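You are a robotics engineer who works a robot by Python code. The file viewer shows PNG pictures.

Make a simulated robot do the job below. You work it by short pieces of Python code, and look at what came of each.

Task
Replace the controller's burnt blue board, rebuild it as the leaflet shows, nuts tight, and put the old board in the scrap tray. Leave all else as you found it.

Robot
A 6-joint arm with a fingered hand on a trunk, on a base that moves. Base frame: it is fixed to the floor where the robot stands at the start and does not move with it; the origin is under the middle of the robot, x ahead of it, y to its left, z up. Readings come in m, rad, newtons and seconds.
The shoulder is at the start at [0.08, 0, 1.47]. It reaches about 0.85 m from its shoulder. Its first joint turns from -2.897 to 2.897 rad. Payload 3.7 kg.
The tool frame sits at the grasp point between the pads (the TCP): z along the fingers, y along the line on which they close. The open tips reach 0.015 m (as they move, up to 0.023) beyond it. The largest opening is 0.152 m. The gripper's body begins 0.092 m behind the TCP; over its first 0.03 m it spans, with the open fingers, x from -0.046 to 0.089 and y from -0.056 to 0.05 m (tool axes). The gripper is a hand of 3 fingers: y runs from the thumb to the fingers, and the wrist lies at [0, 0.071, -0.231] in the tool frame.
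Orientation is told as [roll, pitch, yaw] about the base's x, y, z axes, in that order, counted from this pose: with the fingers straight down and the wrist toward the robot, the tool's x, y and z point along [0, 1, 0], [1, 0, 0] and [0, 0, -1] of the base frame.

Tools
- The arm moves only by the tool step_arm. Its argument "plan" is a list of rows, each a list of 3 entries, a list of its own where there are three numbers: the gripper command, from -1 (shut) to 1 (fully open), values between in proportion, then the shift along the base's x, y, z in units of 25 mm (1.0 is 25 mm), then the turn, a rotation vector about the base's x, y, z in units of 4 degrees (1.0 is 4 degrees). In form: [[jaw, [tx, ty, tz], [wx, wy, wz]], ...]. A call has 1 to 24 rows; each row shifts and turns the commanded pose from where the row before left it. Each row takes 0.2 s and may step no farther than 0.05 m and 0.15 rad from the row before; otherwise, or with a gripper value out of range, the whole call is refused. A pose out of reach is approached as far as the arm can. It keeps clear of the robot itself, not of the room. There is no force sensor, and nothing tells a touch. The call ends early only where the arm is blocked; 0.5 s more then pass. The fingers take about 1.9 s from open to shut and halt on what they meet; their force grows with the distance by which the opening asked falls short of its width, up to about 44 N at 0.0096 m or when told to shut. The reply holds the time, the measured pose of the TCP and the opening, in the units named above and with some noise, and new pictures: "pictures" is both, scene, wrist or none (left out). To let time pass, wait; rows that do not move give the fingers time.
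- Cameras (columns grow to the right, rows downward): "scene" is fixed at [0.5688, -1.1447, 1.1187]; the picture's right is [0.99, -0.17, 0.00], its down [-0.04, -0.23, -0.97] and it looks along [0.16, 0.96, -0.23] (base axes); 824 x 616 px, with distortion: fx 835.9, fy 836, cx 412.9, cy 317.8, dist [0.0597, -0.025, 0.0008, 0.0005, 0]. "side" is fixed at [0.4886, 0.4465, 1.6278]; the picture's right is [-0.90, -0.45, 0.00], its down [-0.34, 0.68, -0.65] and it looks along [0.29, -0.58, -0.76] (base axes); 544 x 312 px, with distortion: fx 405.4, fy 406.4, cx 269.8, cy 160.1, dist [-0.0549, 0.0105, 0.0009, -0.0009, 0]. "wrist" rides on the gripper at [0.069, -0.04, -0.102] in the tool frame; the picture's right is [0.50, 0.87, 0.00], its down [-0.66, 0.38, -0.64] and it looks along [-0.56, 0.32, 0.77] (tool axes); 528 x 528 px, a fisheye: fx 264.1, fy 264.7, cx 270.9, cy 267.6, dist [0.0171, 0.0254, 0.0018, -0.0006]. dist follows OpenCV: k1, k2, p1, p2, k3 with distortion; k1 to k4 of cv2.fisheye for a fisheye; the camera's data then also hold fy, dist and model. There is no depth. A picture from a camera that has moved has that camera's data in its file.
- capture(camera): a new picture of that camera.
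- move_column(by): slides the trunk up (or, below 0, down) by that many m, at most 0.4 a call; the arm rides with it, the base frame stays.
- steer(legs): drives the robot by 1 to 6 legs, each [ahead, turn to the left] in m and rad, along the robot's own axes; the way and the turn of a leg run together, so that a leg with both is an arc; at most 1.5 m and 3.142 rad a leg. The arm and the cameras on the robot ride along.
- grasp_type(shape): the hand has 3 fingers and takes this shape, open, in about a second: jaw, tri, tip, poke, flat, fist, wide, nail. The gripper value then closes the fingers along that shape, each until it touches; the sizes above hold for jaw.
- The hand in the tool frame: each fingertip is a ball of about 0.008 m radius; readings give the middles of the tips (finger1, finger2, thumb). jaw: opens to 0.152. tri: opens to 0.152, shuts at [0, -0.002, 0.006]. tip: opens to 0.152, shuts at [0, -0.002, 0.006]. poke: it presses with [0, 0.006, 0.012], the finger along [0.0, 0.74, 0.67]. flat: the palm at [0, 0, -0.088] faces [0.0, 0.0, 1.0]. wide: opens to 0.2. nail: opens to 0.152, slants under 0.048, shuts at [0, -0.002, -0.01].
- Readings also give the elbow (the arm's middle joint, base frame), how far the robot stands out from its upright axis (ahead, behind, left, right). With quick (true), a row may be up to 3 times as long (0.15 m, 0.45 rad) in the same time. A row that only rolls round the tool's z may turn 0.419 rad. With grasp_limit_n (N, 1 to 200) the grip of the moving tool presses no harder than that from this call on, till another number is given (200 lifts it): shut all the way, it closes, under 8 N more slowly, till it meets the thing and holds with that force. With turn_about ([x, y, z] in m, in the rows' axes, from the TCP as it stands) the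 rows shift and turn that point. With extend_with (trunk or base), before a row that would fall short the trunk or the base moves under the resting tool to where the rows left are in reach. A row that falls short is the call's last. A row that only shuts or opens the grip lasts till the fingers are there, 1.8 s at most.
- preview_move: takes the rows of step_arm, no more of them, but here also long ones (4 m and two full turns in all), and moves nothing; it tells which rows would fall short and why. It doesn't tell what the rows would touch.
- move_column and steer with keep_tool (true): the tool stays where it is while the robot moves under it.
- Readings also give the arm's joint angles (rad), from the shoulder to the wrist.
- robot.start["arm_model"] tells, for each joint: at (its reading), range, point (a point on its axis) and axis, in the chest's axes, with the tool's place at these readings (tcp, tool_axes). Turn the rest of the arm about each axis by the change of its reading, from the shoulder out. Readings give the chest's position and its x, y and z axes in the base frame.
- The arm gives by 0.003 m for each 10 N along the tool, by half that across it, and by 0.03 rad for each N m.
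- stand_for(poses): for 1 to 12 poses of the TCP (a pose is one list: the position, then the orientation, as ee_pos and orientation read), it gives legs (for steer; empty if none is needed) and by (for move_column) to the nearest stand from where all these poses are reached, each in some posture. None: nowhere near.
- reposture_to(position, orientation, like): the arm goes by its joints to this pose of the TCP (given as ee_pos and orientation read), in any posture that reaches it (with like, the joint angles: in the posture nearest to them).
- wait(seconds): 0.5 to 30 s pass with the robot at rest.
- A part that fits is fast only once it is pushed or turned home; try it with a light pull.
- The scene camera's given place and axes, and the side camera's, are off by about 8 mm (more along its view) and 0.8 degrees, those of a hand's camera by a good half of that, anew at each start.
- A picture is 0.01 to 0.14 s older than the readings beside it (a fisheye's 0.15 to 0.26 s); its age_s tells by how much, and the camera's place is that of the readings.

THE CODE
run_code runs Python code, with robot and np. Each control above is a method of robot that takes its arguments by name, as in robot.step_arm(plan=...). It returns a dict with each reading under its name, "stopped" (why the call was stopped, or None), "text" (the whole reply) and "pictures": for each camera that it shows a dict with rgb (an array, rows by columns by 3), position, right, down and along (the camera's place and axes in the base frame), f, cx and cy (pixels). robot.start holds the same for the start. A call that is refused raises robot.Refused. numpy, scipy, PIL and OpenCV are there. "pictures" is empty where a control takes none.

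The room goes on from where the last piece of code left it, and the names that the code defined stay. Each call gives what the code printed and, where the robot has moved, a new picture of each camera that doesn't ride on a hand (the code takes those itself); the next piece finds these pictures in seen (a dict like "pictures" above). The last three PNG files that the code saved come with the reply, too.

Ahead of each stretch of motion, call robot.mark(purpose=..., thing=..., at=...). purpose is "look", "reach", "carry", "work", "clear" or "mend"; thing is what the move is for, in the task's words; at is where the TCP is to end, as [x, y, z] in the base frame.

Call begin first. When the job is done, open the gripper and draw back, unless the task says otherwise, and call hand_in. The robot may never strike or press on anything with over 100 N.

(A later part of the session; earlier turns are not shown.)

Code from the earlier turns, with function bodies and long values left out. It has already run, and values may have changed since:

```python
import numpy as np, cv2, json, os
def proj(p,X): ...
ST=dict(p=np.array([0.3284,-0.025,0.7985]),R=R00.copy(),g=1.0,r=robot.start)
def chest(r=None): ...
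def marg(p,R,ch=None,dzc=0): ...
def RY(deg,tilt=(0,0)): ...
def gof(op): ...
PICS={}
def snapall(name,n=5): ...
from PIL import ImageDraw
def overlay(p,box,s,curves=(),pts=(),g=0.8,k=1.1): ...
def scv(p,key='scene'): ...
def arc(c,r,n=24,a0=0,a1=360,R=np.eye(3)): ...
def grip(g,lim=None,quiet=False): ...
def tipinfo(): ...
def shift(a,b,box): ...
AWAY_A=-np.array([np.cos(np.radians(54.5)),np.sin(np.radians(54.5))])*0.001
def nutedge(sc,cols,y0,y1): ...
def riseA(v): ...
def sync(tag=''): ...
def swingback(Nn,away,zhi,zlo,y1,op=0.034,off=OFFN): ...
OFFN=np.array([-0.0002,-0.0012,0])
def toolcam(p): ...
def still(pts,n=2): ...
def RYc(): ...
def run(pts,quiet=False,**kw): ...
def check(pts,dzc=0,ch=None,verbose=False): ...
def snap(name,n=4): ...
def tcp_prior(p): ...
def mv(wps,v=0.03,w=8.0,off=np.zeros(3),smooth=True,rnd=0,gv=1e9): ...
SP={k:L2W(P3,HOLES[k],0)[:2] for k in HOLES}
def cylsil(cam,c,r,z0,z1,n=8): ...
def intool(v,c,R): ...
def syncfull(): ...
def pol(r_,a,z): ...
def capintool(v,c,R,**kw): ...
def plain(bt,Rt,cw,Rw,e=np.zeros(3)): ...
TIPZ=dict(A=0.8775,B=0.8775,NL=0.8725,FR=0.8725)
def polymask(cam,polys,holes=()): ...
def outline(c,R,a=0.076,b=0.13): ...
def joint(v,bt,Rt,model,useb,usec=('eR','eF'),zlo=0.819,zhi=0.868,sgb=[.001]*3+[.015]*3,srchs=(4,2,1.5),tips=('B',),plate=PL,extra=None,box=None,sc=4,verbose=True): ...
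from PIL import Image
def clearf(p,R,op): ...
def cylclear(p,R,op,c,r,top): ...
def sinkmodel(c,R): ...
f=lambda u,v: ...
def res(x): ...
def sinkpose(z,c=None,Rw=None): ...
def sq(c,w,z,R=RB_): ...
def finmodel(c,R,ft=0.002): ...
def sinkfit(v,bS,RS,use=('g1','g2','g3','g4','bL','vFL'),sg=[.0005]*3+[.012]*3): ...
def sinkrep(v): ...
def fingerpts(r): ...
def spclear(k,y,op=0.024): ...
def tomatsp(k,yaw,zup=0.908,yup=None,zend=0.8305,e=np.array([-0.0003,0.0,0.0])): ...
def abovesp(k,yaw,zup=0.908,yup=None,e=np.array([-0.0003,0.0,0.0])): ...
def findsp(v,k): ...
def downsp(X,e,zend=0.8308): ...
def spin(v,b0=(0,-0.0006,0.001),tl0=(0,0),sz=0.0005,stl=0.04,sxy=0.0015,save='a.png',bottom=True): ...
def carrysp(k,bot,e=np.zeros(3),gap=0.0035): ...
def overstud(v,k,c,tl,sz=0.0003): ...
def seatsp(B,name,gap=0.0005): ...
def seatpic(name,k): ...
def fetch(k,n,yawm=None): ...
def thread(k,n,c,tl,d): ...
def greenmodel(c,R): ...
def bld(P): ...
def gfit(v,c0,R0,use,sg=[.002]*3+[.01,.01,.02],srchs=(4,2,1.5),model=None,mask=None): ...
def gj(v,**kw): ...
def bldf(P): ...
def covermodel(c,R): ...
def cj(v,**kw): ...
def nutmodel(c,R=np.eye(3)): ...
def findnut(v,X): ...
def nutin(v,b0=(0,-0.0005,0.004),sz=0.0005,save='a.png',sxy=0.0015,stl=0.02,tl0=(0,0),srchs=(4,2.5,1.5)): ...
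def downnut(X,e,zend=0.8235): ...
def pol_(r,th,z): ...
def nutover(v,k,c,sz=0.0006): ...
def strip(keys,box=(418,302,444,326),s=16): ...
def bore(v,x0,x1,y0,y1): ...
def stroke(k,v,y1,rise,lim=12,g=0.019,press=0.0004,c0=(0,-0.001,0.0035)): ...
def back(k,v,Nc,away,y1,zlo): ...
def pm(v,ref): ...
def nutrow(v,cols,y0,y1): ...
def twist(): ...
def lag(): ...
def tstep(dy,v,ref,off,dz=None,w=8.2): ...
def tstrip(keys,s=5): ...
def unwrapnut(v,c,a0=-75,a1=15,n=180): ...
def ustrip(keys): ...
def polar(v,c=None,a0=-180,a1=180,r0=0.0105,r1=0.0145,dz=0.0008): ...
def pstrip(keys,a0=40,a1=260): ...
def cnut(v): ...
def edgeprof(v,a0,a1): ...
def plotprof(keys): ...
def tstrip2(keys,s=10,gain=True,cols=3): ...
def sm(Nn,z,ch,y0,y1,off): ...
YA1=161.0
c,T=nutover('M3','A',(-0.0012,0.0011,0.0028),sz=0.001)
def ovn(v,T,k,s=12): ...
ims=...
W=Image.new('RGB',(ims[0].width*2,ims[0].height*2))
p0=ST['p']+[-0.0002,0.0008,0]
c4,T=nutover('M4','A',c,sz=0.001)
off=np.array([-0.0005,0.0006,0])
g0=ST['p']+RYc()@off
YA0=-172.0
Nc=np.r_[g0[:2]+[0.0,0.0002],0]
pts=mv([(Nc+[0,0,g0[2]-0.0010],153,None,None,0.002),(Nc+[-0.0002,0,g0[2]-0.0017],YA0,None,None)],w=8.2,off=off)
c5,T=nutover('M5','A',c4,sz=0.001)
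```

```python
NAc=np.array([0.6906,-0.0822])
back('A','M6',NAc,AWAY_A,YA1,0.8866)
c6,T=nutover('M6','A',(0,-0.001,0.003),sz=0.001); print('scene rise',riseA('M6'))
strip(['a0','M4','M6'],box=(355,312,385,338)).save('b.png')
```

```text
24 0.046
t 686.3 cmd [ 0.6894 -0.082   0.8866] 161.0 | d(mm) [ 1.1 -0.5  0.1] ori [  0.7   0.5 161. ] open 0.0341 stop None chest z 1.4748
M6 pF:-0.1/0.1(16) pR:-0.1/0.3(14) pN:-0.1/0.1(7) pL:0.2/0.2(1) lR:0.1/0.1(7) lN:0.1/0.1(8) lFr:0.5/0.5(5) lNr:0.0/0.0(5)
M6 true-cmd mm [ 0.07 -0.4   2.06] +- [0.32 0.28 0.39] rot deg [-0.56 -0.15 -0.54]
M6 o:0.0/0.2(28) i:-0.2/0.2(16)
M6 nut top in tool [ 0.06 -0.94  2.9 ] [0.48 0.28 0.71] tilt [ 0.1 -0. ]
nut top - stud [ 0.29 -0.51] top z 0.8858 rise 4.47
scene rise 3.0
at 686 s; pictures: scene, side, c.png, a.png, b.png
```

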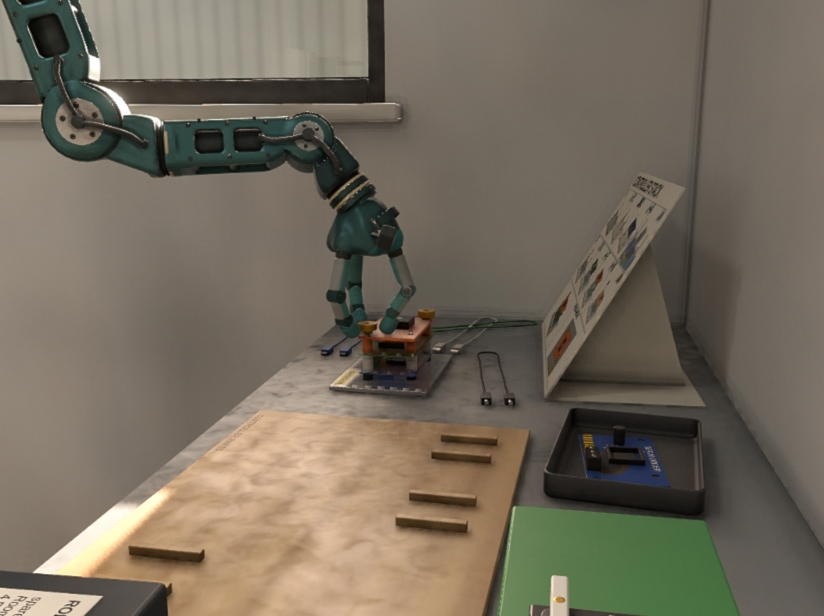

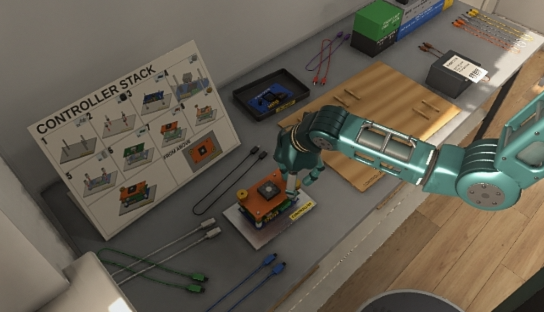

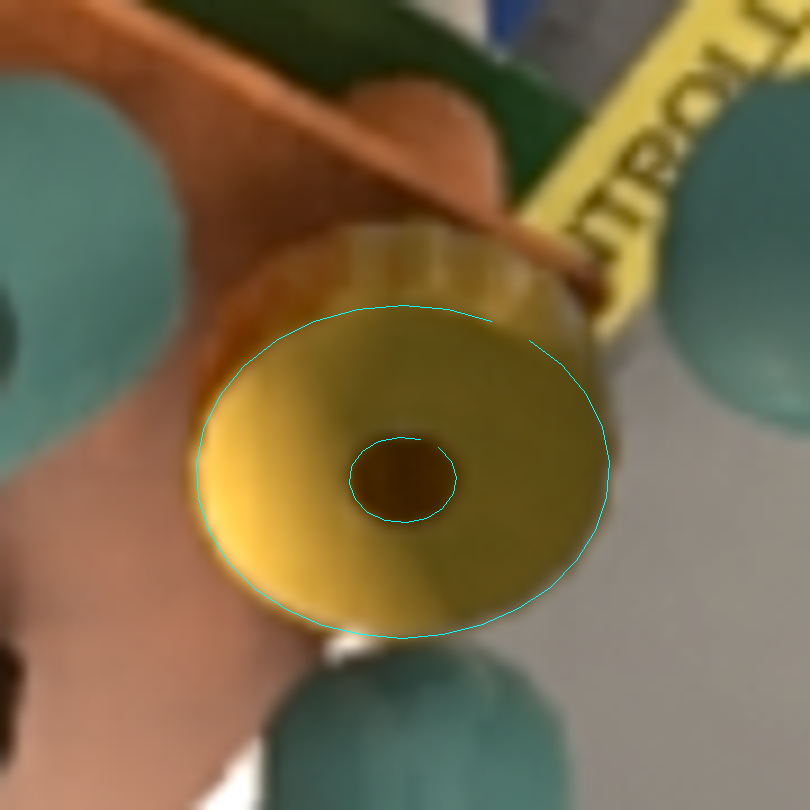

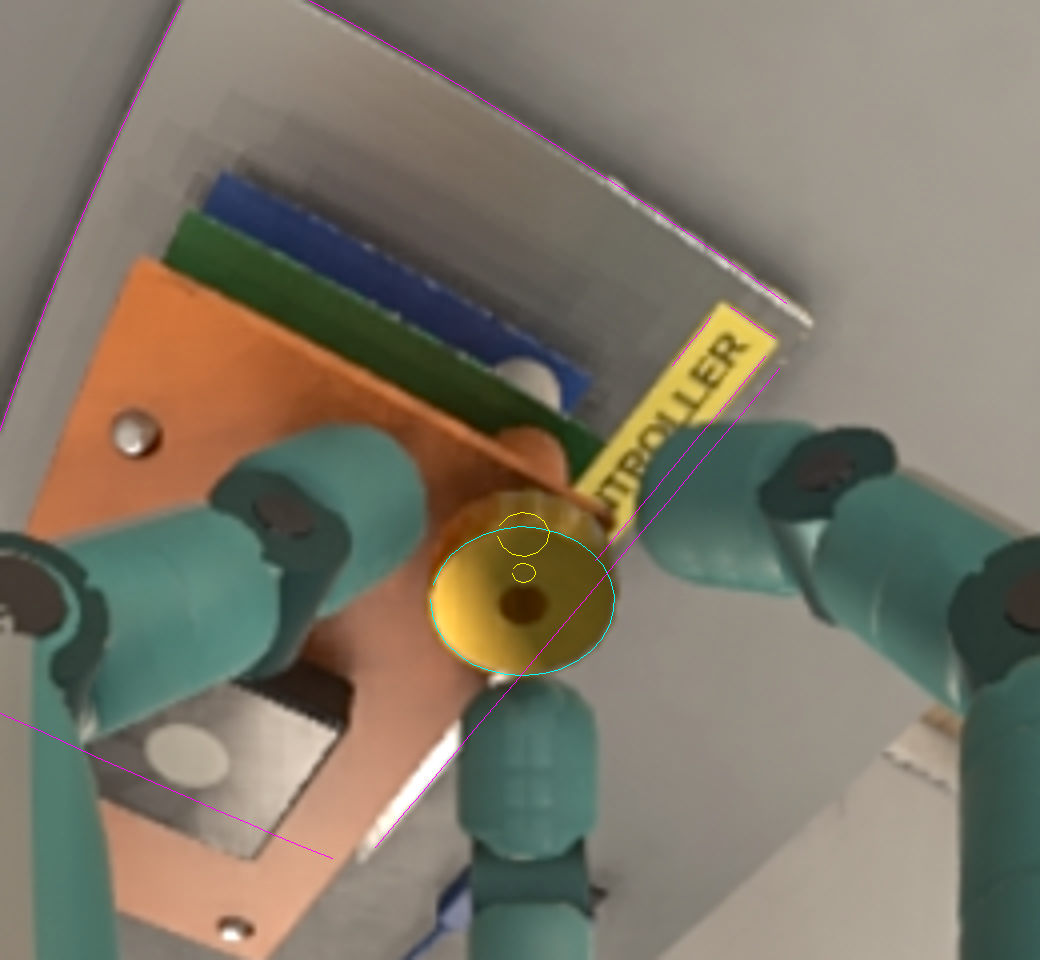

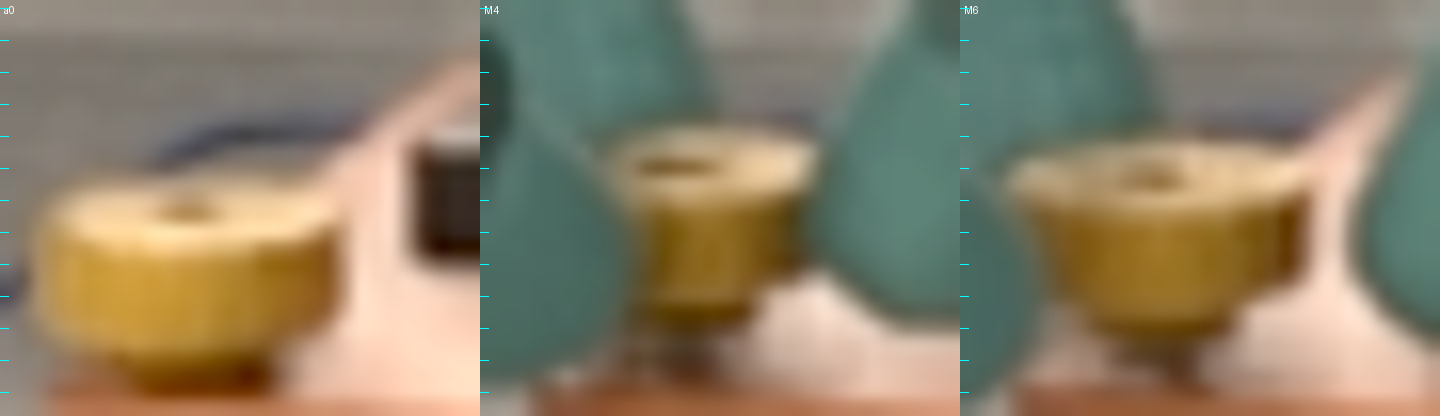

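```python
off=stroke('A','M7',YA0,3.0,c0=(0.0,-0.0005,0.003),press=0.0002); print('lag',lag())
back('A','M8',NAc,AWAY_A,YA1,0.8858); r8=riseA('M8'); print('scene rise',r8)
c8,T=nutover('M8','A',(0,-0.001,0.003),sz=0.0006)
assert 1.7<r8<2.7 and np.linalg.norm(c8[:2]-OFFN[:2])<0.002
off=stroke('A','M9',YA0,r8,c0=(0.0,-0.0005,0.003),press=0.0002); print('lag',lag())
back('A','M10',NAc,AWAY_A,YA1,0.8851); r10=riseA('M10'); print('scene rise',r10)
c10,T=nutover('M10','A',(0,-0.001,0.003),sz=0.0006); pm('M10','M3')
strip(['a0','M8','M10'],box=(355,312,385,338)).save('b.png')
```

```text
M7g o:0.0/0.1(29) i:-0.3/0.3(16)
M7g nut top in tool [-0.56 -0.07  2.93] [0.28 0.19 0.37] tilt [-0.  -0.3]
t 698.0 cmd [ 0.6894 -0.0819  0.8857] -172.0 | d(mm) [1.1 0.8 0.5] ori [   0.4    0.6 -171.7] open 0.0232 stop None chest z 1.4752
sync stroke [0.6 0.3 1.3]
tips [[16.3, 8.8, 5.2], [-15.0, 9.7, 5.6], [-0.3, -17.6, 5.8]] centre [0.4 0.4] r 18.0
lag 0.339638660043903
24 0.033
t 704.9 cmd [ 0.6894 -0.082   0.8858] 161.0 | d(mm) [-1.3  0.8  0.2] ori [  0.3   0.5 161.4] open 0.035 stop None chest z 1.474
scene rise 5.84
M8 pF:-0.0/0.1(16) pR:-0.0/0.2(14) pN:-0.7/0.7(8) pL:0.8/0.8(2) lR:0.0/0.0(7) lN:0.2/0.2(8) lFr:0.4/0.4(5) lNr:0.2/0.2(5)
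M8 true-cmd mm [-0.65  0.1   0.82] +- [0.32 0.27 0.42] rot deg [-0.28 -0.25  0.43]
M8 o:-0.0/0.2(27) i:-0.3/0.3(16)
M8 nut top in tool [-0.26 -1.12  2.85] [0.36 0.22 0.52] tilt [-0.1 -0.1]
nut top - stud [-0.15  0.27] top z 0.8838 rise 2.47
Traceback (most recent call last):
  File "code241", line 4, in <module>
    assert 1.7<r8<2.7 and np.linalg.norm(c8[:2]-OFFN[:2])<0.002
           ^^^^^^^^^^^^^^^^^^^^^^^^^^^^^^^^^^^^^^^^^^^^^^^^^^^^
AssertionError
at 705 s; pictures: scene, side, c.png, a.png, b.png
```

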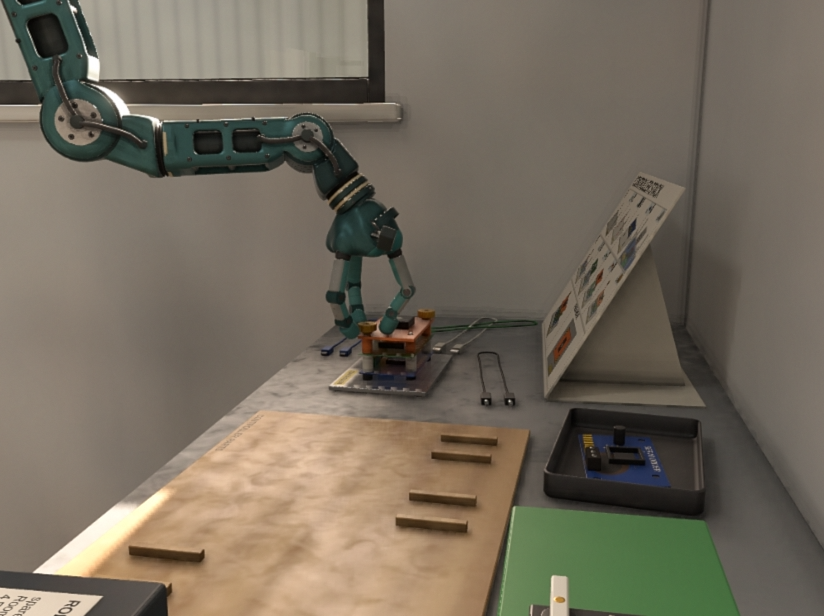

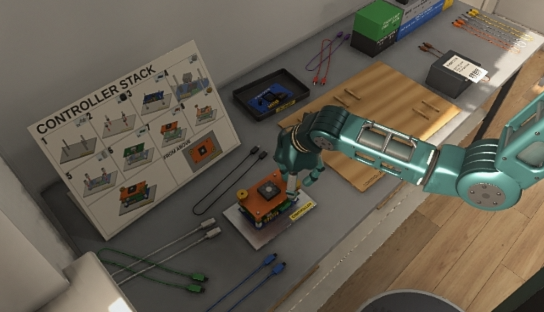

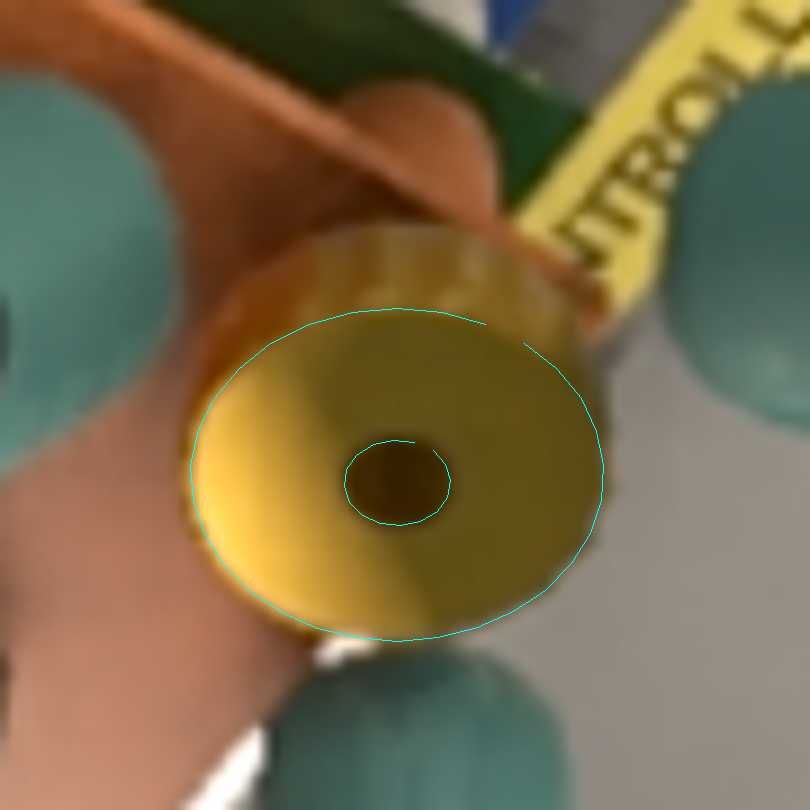

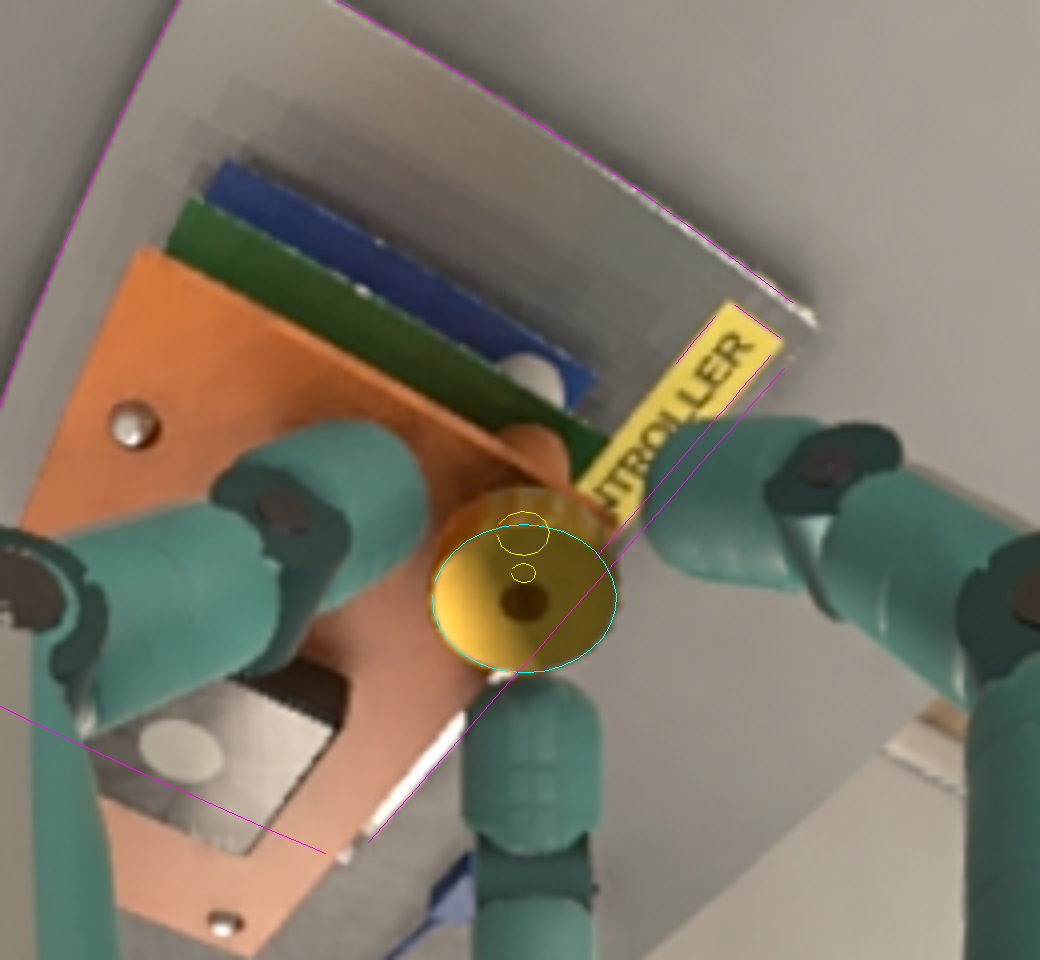

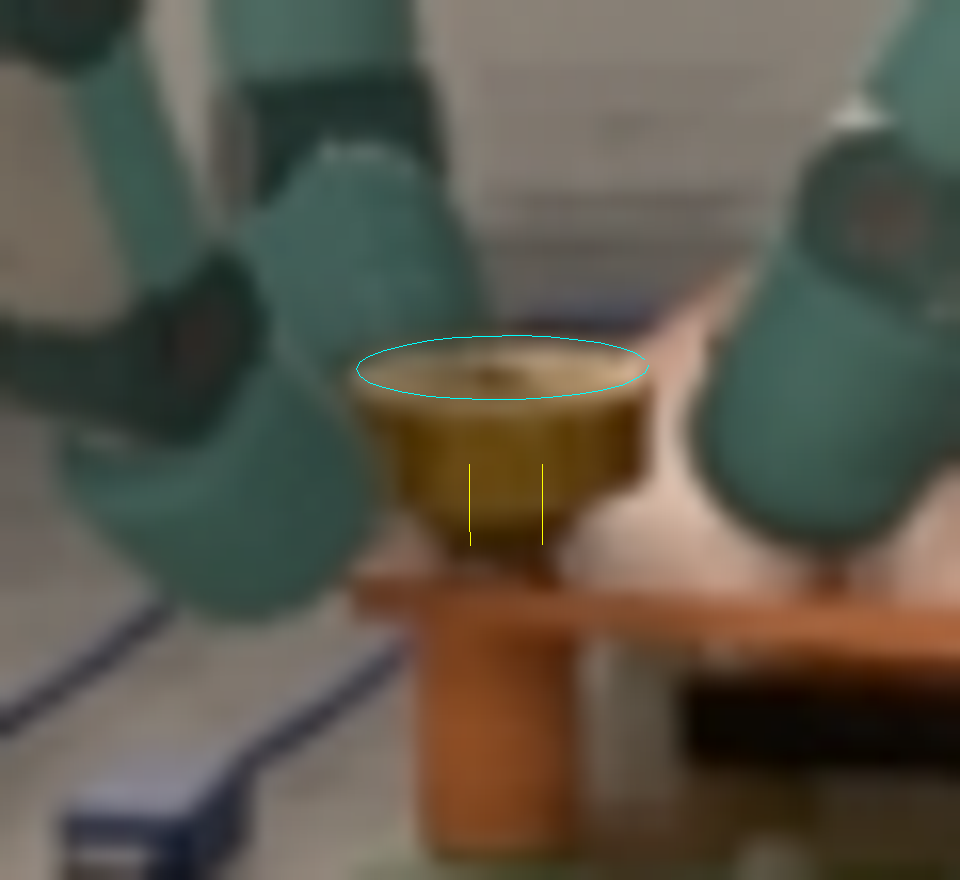

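```python
def riseA2(v): 
    f=lambda k:np.mean([nutedge(PICS[k]['scene'],cc,322,332) for cc in [(370,373),(372,375),(365,369)]])
    return round((f('a0')-f(v))*1.31,2)
print([(k,riseA2(k)) for k in ['a0','M4','M6','M8']]); r8=riseA2('M8')
strip(['a0','M6','M8'],box=(355,312,385,338)).save('b.png')
assert 1.7<r8<2.7
off=stroke('A','M9',YA0,r8,c0=(0.0,-0.0005,0.003),press=0.0002); print('lag',lag())
back('A','M10',NAc,AWAY_A,YA1,0.8851); r10=riseA2('M10'); print('scene rise',r10)
c10,T=nutover('M10','A',(0,-0.001,0.003),sz=0.0006); pm('M10','M3')
strip(['a0','M8','M10'],box=(355,312,385,338)).save('b.png')
```

```text
[('a0', np.float64(0.0)), ('M4', np.float64(3.93)), ('M6', np.float64(3.06)), ('M8', np.float64(3.85))]
Traceback (most recent call last):
  File "code242", line 6, in <module>
    assert 1.7<r8<2.7
           ^^^^^^^^^^
AssertionError
at 705 s; pictures: b.png
```

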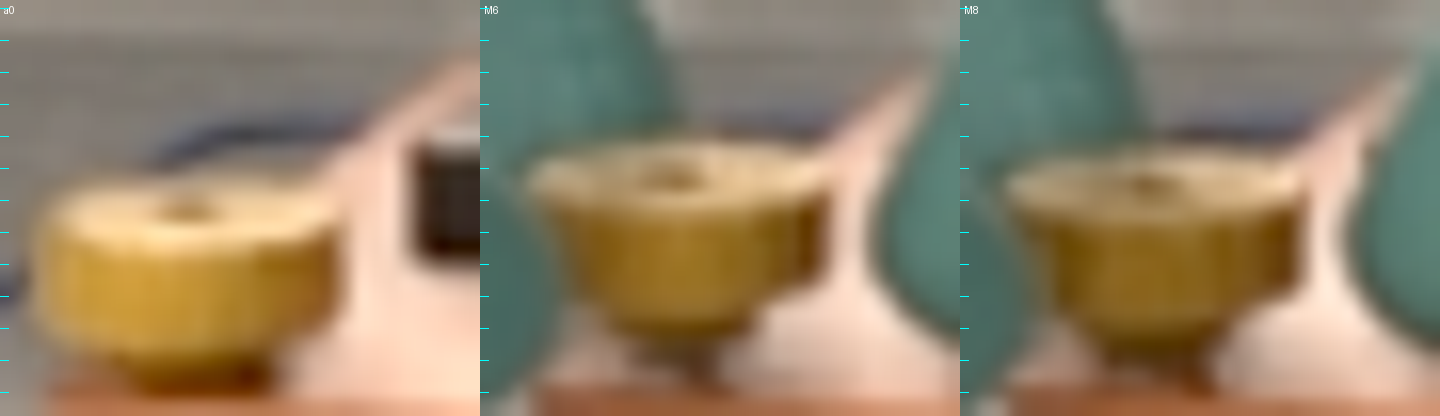

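```python
def rimrow(k,cols):
    g=PICS[k]['scene']['rgb'].astype(float)[323:331,cols[0]:cols[1]].mean(1)[:,2]
    j=g[:4].argmax(); hi=g[j]; lo=g[-2:].mean(); t=lo+0.5*(hi-lo)
    i=len(g)-1
    while g[i]<t: i-=1
    return 323+i+(g[i]-t)/(g[i]-g[i+1])
def riseA2(v): return [round(float(rimrow('a0',cc)-rimrow(v,cc))*1.31,2) for cc in [(363,366),(366,369),(369,372),(372,374)]]
for k in ['M4','M6','M8']: print(k,riseA2(k))
for k in ['a0','M6','M8']: print(k,np.round(PICS[k]['scene']['rgb'].astype(float)[320:337,369:372].mean(1)[:,2]))
```

```text
Traceback (most recent call last):
  File "code243", line 8, in <module>
    for k in ['M4','M6','M8']: print(k,riseA2(k))
                                       ~~~~~~^^^
  File "code243", line 7, in riseA2
    def riseA2(v): return [round(float(rimrow('a0',cc)-rimrow(v,cc))*1.31,2) for cc in [(363,366),(366,369),(369,372),(372,374)]]
                                                       ~~~~~~^^^^^^
  File "code243", line 6, in rimrow
    return 323+i+(g[i]-t)/(g[i]-g[i+1])
                                ~^^^^^
IndexError: index 8 is out of bounds for axis 0 with size 8
at 705 s; pictures: none, as the robot has not moved
```

```python
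def riseA2(v): return [round(float(rimrow('a0',cc)-rimrow(v,cc))*1.31,2) for cc in [(366,369),(369,372),(372,374)]]
for k in ['M4','M6','M8']: print(k,riseA2(k))
for k in ['a0','M6','M8']: print(k,np.round(PICS[k]['scene']['rgb'].astype(float)[320:337,369:372].mean(1)[:,2]))
```

```text
Traceback (most recent call last):
  File "code244", line 2, in <module>
    for k in ['M4','M6','M8']: print(k,riseA2(k))
                                       ~~~~~~^^^
  File "code244", line 1, in riseA2
    def riseA2(v): return [round(float(rimrow('a0',cc)-rimrow(v,cc))*1.31,2) for cc in [(366,369),(369,372),(372,374)]]
                                                       ~~~~~~^^^^^^
  File "code243", line 6, in rimrow
    return 323+i+(g[i]-t)/(g[i]-g[i+1])
                                ~^^^^^
IndexError: index 8 is out of bounds for axis 0 with size 8
at 705 s; pictures: none, as the robot has not moved
```

```python
for k in ['a0','M4','M6','M8']: print(k,np.round(PICS[k]['scene']['rgb'].astype(float)[320:337,369:372].mean(1)[:,2]))
def rimrow(k,cols):
    g=PICS[k]['scene']['rgb'].astype(float)[322:331,cols[0]:cols[1]].mean(1)[:,2]
    j=int(np.argmin(np.diff(g)[1:]))+1; lo=g[j+1:j+3].min(); hi=g[max(j-2,0):j+1].max()
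    a=np.clip((g[j-1:j+3]-lo)/(hi-lo),0,1); return 322+j-1.5+a.sum()
for k in ['M4','M6','M8']: print(k,riseA2(k))
```

```text
a0 [30. 48. 53. 69. 86. 88. 94. 45. 15. 12. 12. 13. 15. 12.  2.  0.  3.]
M4 [63. 71. 61. 66. 38. 13.  8.  8.  8. 12. 15.  2. 17. 38. 35. 29. 22.]
M6 [40. 79. 82. 74. 66. 29. 11.  8.  8. 10. 13. 11.  6. 26. 38. 36. 23.]
M8 [29. 54. 83. 68. 58. 34. 11.  6.  6.  6.  8. 13.  6. 14. 25. 23. 15.]
M4 [3.86, 3.84, 4.08]
M6 [3.85, 3.14, 3.23]
M8 [2.18, 3.32, 2.73]
at 705 s; pictures: none, as the robot has not moved
```

```python
def prow(keys):
    for k in keys: print(k.ljust(4),np.round(PICS[k]['scene']['rgb'].astype(float)[322:338,369:373].mean(1)[:,2]).astype(int))
off=stroke('A','M9',YA0,2.3,c0=(0.0,-0.0005,0.003),press=0.0002); print('lag',lag())
back('A','M10',NAc,AWAY_A,YA1,0.8851)
c10,T=nutover('M10','A',(0,-0.001,0.003),sz=0.0006); pm('M10','M3'); prow(['M4','M6','M8','M10','a0'])
strip(['a0','M8','M10'],box=(355,312,385,338)).save('b.png')
```

```text
M9g o:-0.1/0.3(27) i:-0.3/0.3(16)
M9g nut top in tool [-1.07 -0.25  2.9 ] [0.28 0.19 0.38] tilt [ 0.  -0.3]
t 716.6 cmd [ 0.6896 -0.082   0.8849] -172.0 | d(mm) [-2.5  1.2  0. ] ori [   0.4    0.5 -171.4] open 0.0251 stop None chest z 1.4747
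sync stroke [-0.5  0.5  0.9]
tips [[14.6, 9.4, 5.0], [-15.7, 9.2, 5.0], [0.6, -18.0, 5.3]] centre [-0.5 -0.2] r 17.9
lag 0.5694233999243181
24 0.043
t 723.9 cmd [ 0.6894 -0.082   0.8851] 161.0 | d(mm) [-0.6 -0.3 -0.5] ori [  0.6   0.3 161.5] open 0.0332 stop None chest z 1.4747
M10 pF:-0.1/0.2(16) pR:0.0/0.1(14) pN:-0.6/0.6(7) pL:0.7/0.7(1) lR:-0.2/0.2(7) lN:0.2/0.2(7) lFr:0.3/0.3(5) lNr:0.2/0.2(4)
M10 true-cmd mm [ 1.64 -2.56  0.96] +- [0.32 0.27 0.46] rot deg [-0.44 -0.18  0.77]
M10 o:-0.0/0.1(28) i:-0.2/0.2(16)
M10 nut top in tool [-1.59  1.77  2.89] [0.36 0.23 0.52] tilt [ 0.2 -0.2]
nut top - stud [-0.19 -0.22] top z 0.8832 rise 1.85
M10 plate shift px [-1.3  -0.33] [-2.13  0.07]
M4   [68 68 36 12  7  7  7 12 20 12 31 46 43 34 26 27]
M6   [82 76 63 26  9  8  8 10 14 19 17 36 46 41 30 26]
M8   [82 70 60 33 10  6  6  6  8 16 18 26 34 32 23 27]
M10  [64 78 70 48 18  8  7  8 11 19 35 36 42 34 29 27]
a0   [52 67 87 89 94 41 12 11 11 12 14 14  9  7 10 34]
at 724 s; pictures: scene, side, c.png, a.png, b.png
```

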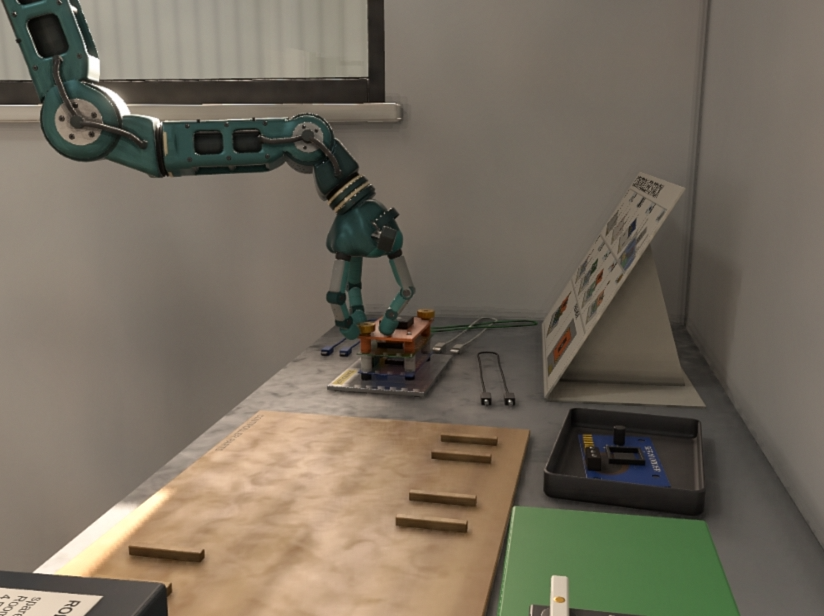

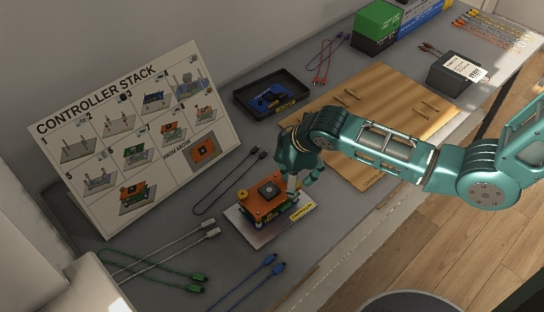

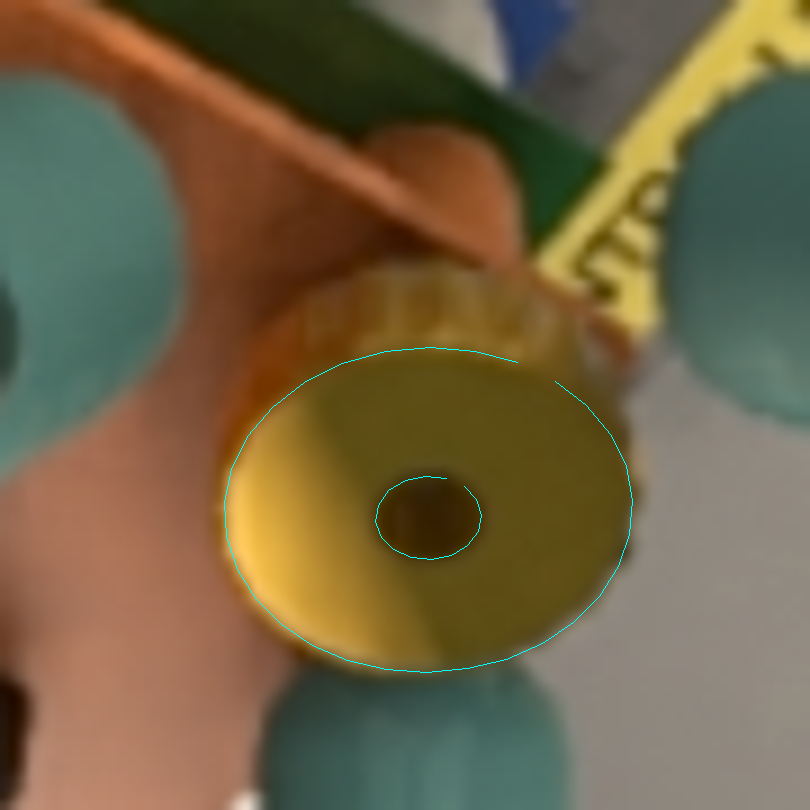

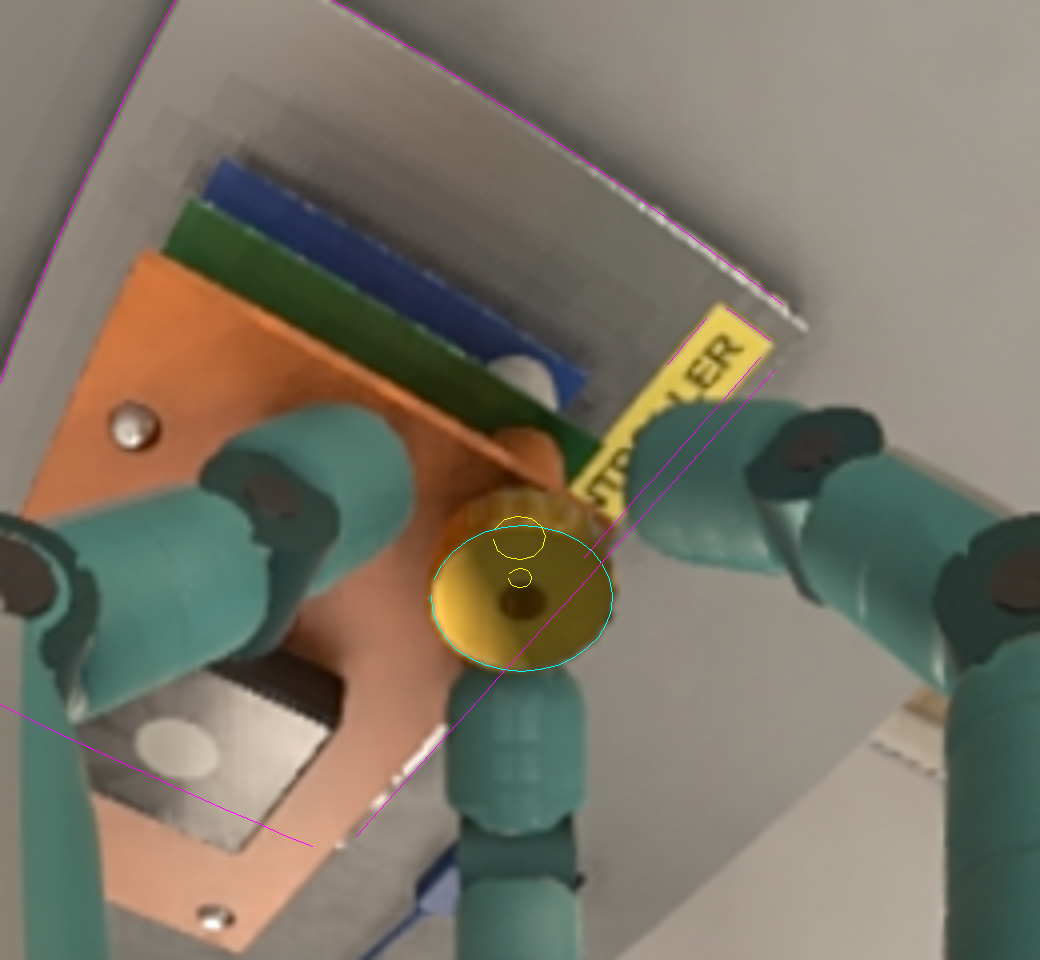

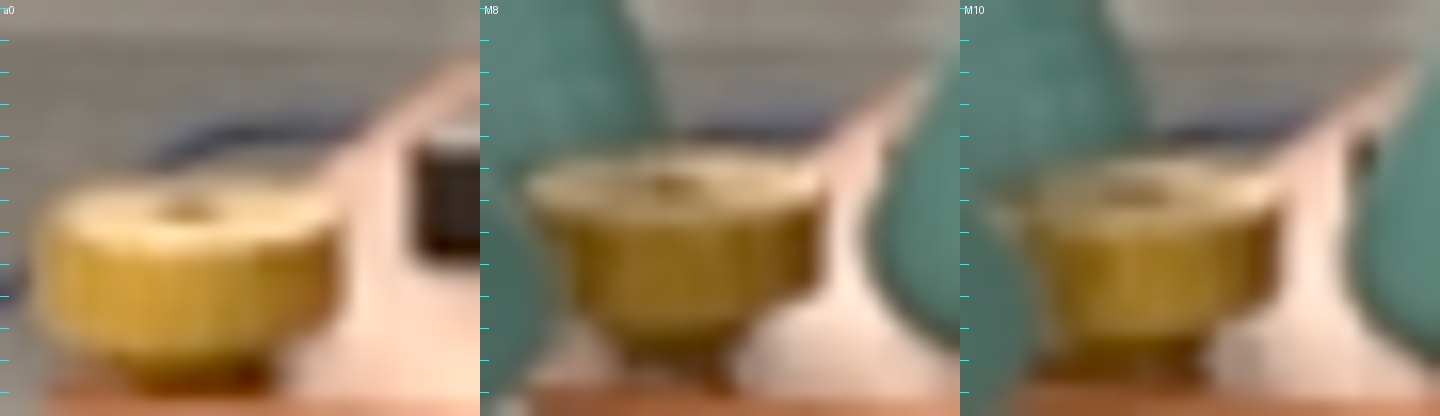

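```python
for k in ['M4','M5','M6','M7','M8','M9','M10']:
    r=PICS[k]['r']; a,b=PICS['M3']['scene'],PICS[k]['scene']
    print(k,'plate',shift(a,b,(324,372,356,396)),shift(a,b,(410,384,440,400)),'nutB',shift(a,b,(414,304,440,322)),'ee-cmd',np.round((np.array(r['ee_pos'])-PICS[k]['cmd'][0])*1000,1),'fk-cmd',np.round((tcp_prior(PICS[k])[0]-PICS[k]['cmd'][0])*1000,1),r['opening'],r['chest position'])
ch=chest()
for z in (0.884,0.885,0.886,0.888,0.8915):
    print(z,[round(marg(np.r_[SP['A']+[dx,0],z],RY(-4.3))[1],3) for dx in (-0.004,-0.002,0,0.002,0.004)])
print(marg(np.r_[SP['A'],0.885],RY(-4.3)))
print([ (j['range']) for j in robot.start['arm_model']['joints']] if 'joints' in robot.start['arm_model'] else robot.start['arm_model'].keys())
W=Image.new('RGB',(1500,1000))
for i,k in enumerate(['M5','M7','M9']):
    W.paste(overlay(scv(k),(335,290,435,390),5,[],g=0.7,k=1.3),(500*i,0)); W.paste(overlay(toolcam(PICS[k]),(140,110,390,360),2,[],g=0.7,k=1.3),(500*i,500))
W.save('a.png')
```

```text
M4 plate [0.01 0.01] [-0.01  0.01] nutB [ 0.02 -0.03] ee-cmd [0.2 0.7 1.3] fk-cmd [0.  0.3 0.7] 0.0228 [0.1984, -0.0498, 1.4748]
M5 plate [ 0.01 -0.04] [-0.12 -0.08] nutB [0.02 0.  ] ee-cmd [ 1.8 -0.6  0.6] fk-cmd [0.7 0.  0.5] 0.022 [0.1983, -0.0498, 1.4749]
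M6 plate [0.01 0.  ] [-0.12 -0.  ] nutB [0.02 0.03] ee-cmd [ 1.1 -0.5  0.1] fk-cmd [ 0.4  0.4 -0.3] 0.0341 [0.1981, -0.0497, 1.4748]
M7 plate [-0.23 -0.11] [-0.46  0.02] nutB [-0.13 -0.03] ee-cmd [ 0.5  0.5 -0.7] fk-cmd [ 0.3  0.4 -0.3] 0.0232 [0.1996, -0.051, 1.4752]
M8 plate [-0.2  -0.12] [-0.45  0.02] nutB [-0.1   0.02] ee-cmd [-1.3  0.8  0.2] fk-cmd [-0.4  0.6  0.1] 0.035 [0.199, -0.0506, 1.474]
M9 plate [-1.32 -0.32] [-2.12  0.08] nutB [-0.53  0.17] ee-cmd [-2.   0.6 -0.8] fk-cmd [-1.1  0.9 -0. ] 0.0251 [0.1987, -0.0505, 1.4747]
M10 plate [-1.3  -0.33] [-2.13  0.07] nutB [-0.64  0.22] ee-cmd [-0.6 -0.3 -0.5] fk-cmd [-0.5 -0.2 -0.1] 0.0332 [0.1984, -0.0505, 1.4747]
0.884 [np.float64(0.071), np.float64(0.058), np.float64(0.042), np.float64(0.026), np.float64(0.01)]
0.885 [np.float64(0.063), np.float64(0.064), np.float64(0.048), np.float64(0.032), np.float64(0.016)]
0.886 [np.float64(0.055), np.float64(0.07), np.float64(0.054), np.float64(0.038), np.float64(0.022)]
0.888 [np.float64(0.039), np.float64(0.054), np.float64(0.066), np.float64(0.05), np.float64(0.033)]
0.8915 [np.float64(0.013), np.float64(0.027), np.float64(0.043), np.float64(0.06), np.float64(0.054)]
(array([ 0.0673,  0.7196,  0.4889, -0.0003, -1.9064, -0.0006]), np.float64(0.04778720771433265))
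dict_keys(['at', 'range', 'point', 'axis', 'slides', 'tcp', 'tool_axes'])
at 724 s; pictures: a.png
```

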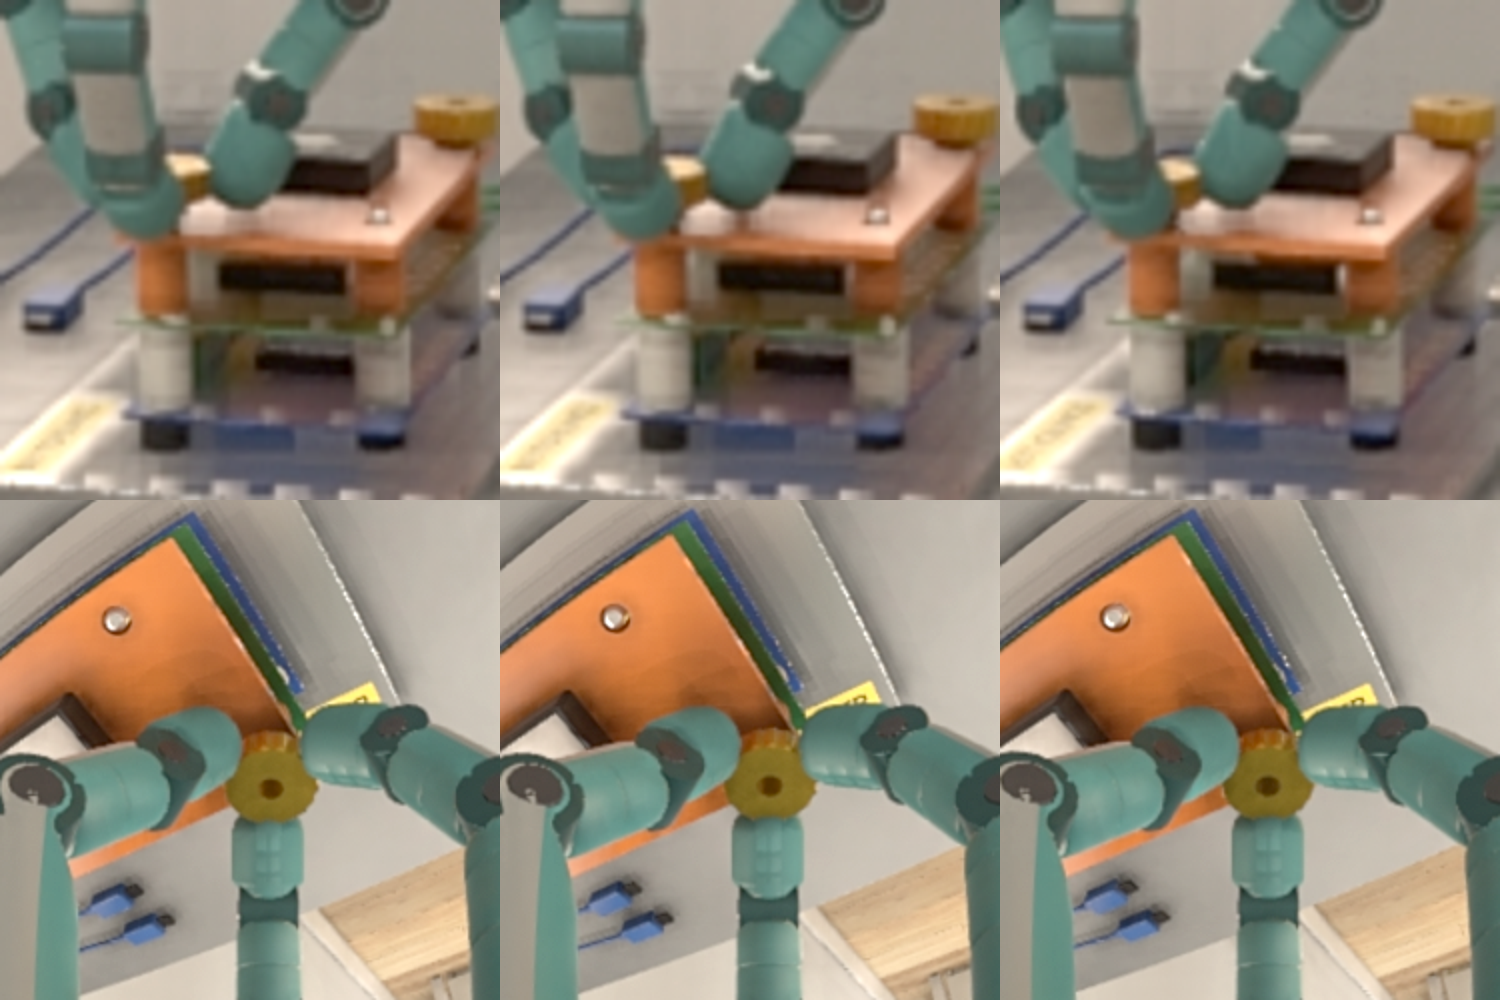

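```python
N0=np.array([-0.0003,0.00065,0]); GA=np.array([0.6883,-0.0804])
def stroke2(v,y1,z0,lim=12,g=0.019,press=0.0002,G=None):
    G=GA if G is None else G
    p=np.r_[G,z0]-RYc()@N0
    if np.linalg.norm(p-ST['p'])>0.0004: run([(p,ST['yaw'],gof(0.030),ST['tilt'])],quiet=True)
    grip(gof(g),lim,quiet=True); sync('grip')
    snap(v+'g',3); nutin(v+'g',b0=(-0.0003,0.0006,0.0027),sz=0.0003,save='c.png'); print('grip fk-cmd',np.round((tcp_prior(PICS[v+'g'])[0]-ST['p'])*1000,1))
    dz=0.0008*(ST['yaw']-y1)/360
    pts=mv([(np.r_[G,z0-dz-press],y1,None,None)],w=8.2,off=N0); m=check(pts); assert m>0.02,m
    run(still(pts,2)); sync('stroke'); tipinfo(); snapall(v)
    print('end fk-cmd',np.round((tcp_prior(PICS[v])[0]-ST['p'])*1000,1),'lag',round(lag(),2))
stroke2('M11',YA0,0.8853); s=pm('M11','M10')
assert np.abs(s[0]).max()<1.0
swingback(GA,AWAY_A*0.5,0.8915,0.8846,YA1,off=N0); snapall('M12',8)
c12,T=nutover('M12','A',(-0.0003,0.0006,0.0027),sz=0.0004); pm('M12','M10'); prow(['M8','M10','M12','a0'])
strip(['a0','M10','M12'],box=(355,312,385,338)).save('b.png')
```

```text
sync grip [-0.5 -0.4 -0. ]
M11g o:0.0/0.2(24) i:-0.2/0.2(16)
M11g nut top in tool [-1.05 -0.31  2.68] [0.23 0.17 0.29] tilt [0.1 0. ]
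grip fk-cmd [-0.6  0.3 -0.2]
t 735.6 cmd [ 0.689  -0.0806  0.8844] -172.0 | d(mm) [ 0.  -1.5 -0.3] ori [   0.2    0.4 -171.7] open 0.0272 stop None chest z 1.4735
sync stroke [-0.2  0.5  0.9]
tips [[15.3, 7.8, 4.5], [-15.7, 9.5, 4.0], [0.2, -18.0, 3.9]] centre [-0.7 -0.2] r 17.9
end fk-cmd [ 0.  -0.8 -0.6] lag 0.28
M11 plate shift px [ 0.04 -0.03] [-0.03 -0.02]
sync release [ 0.6 -0.2 -0.5]
24 0.024
t 741.9 cmd [ 0.6888 -0.0809  0.8846] 161.0 | d(mm) [ 0.6 -0.5  1.1] ori [  0.6   0.6 161.4] open 0.0341 stop None chest z 1.4738
sync swing [-0.7  0.   0.7]
M12 pF:0.0/0.2(16) pR:0.1/0.1(14) pN:-0.7/0.7(7) pL:-0.0/1.0(3) lR:-0.2/0.2(7) lN:0.3/0.3(6) lFr:0.2/0.2(5) lNr:0.3/0.3(4)
M12 true-cmd mm [ 2.11 -2.66  0.8 ] +- [0.32 0.27 0.45] rot deg [-0.46 -0.26  0.94]
M12 o:0.1/0.1(27) i:-0.3/0.3(16)
M12 nut top in tool [-0.31  0.43  2.76] [0.28 0.18 0.37] tilt [0.4 0.3]
nut top - stud [-0.09 -0.84] top z 0.8833 rise 2.01
M12 plate shift px [-0. -0.] [ 0.01 -0.02]
M8   [82 70 60 33 10  6  6  6  8 16 18 26 34 32 23 27]
M10  [64 78 70 48 18  8  7  8 11 19 35 36 42 34 29 27]
M12  [54 73 77 76 46 12  4  5  7  9 17 28 32 30 22 28]
a0   [52 67 87 89 94 41 12 11 11 12 14 14  9  7 10 34]
at 742 s; pictures: scene, side, c.png, a.png, b.png
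```

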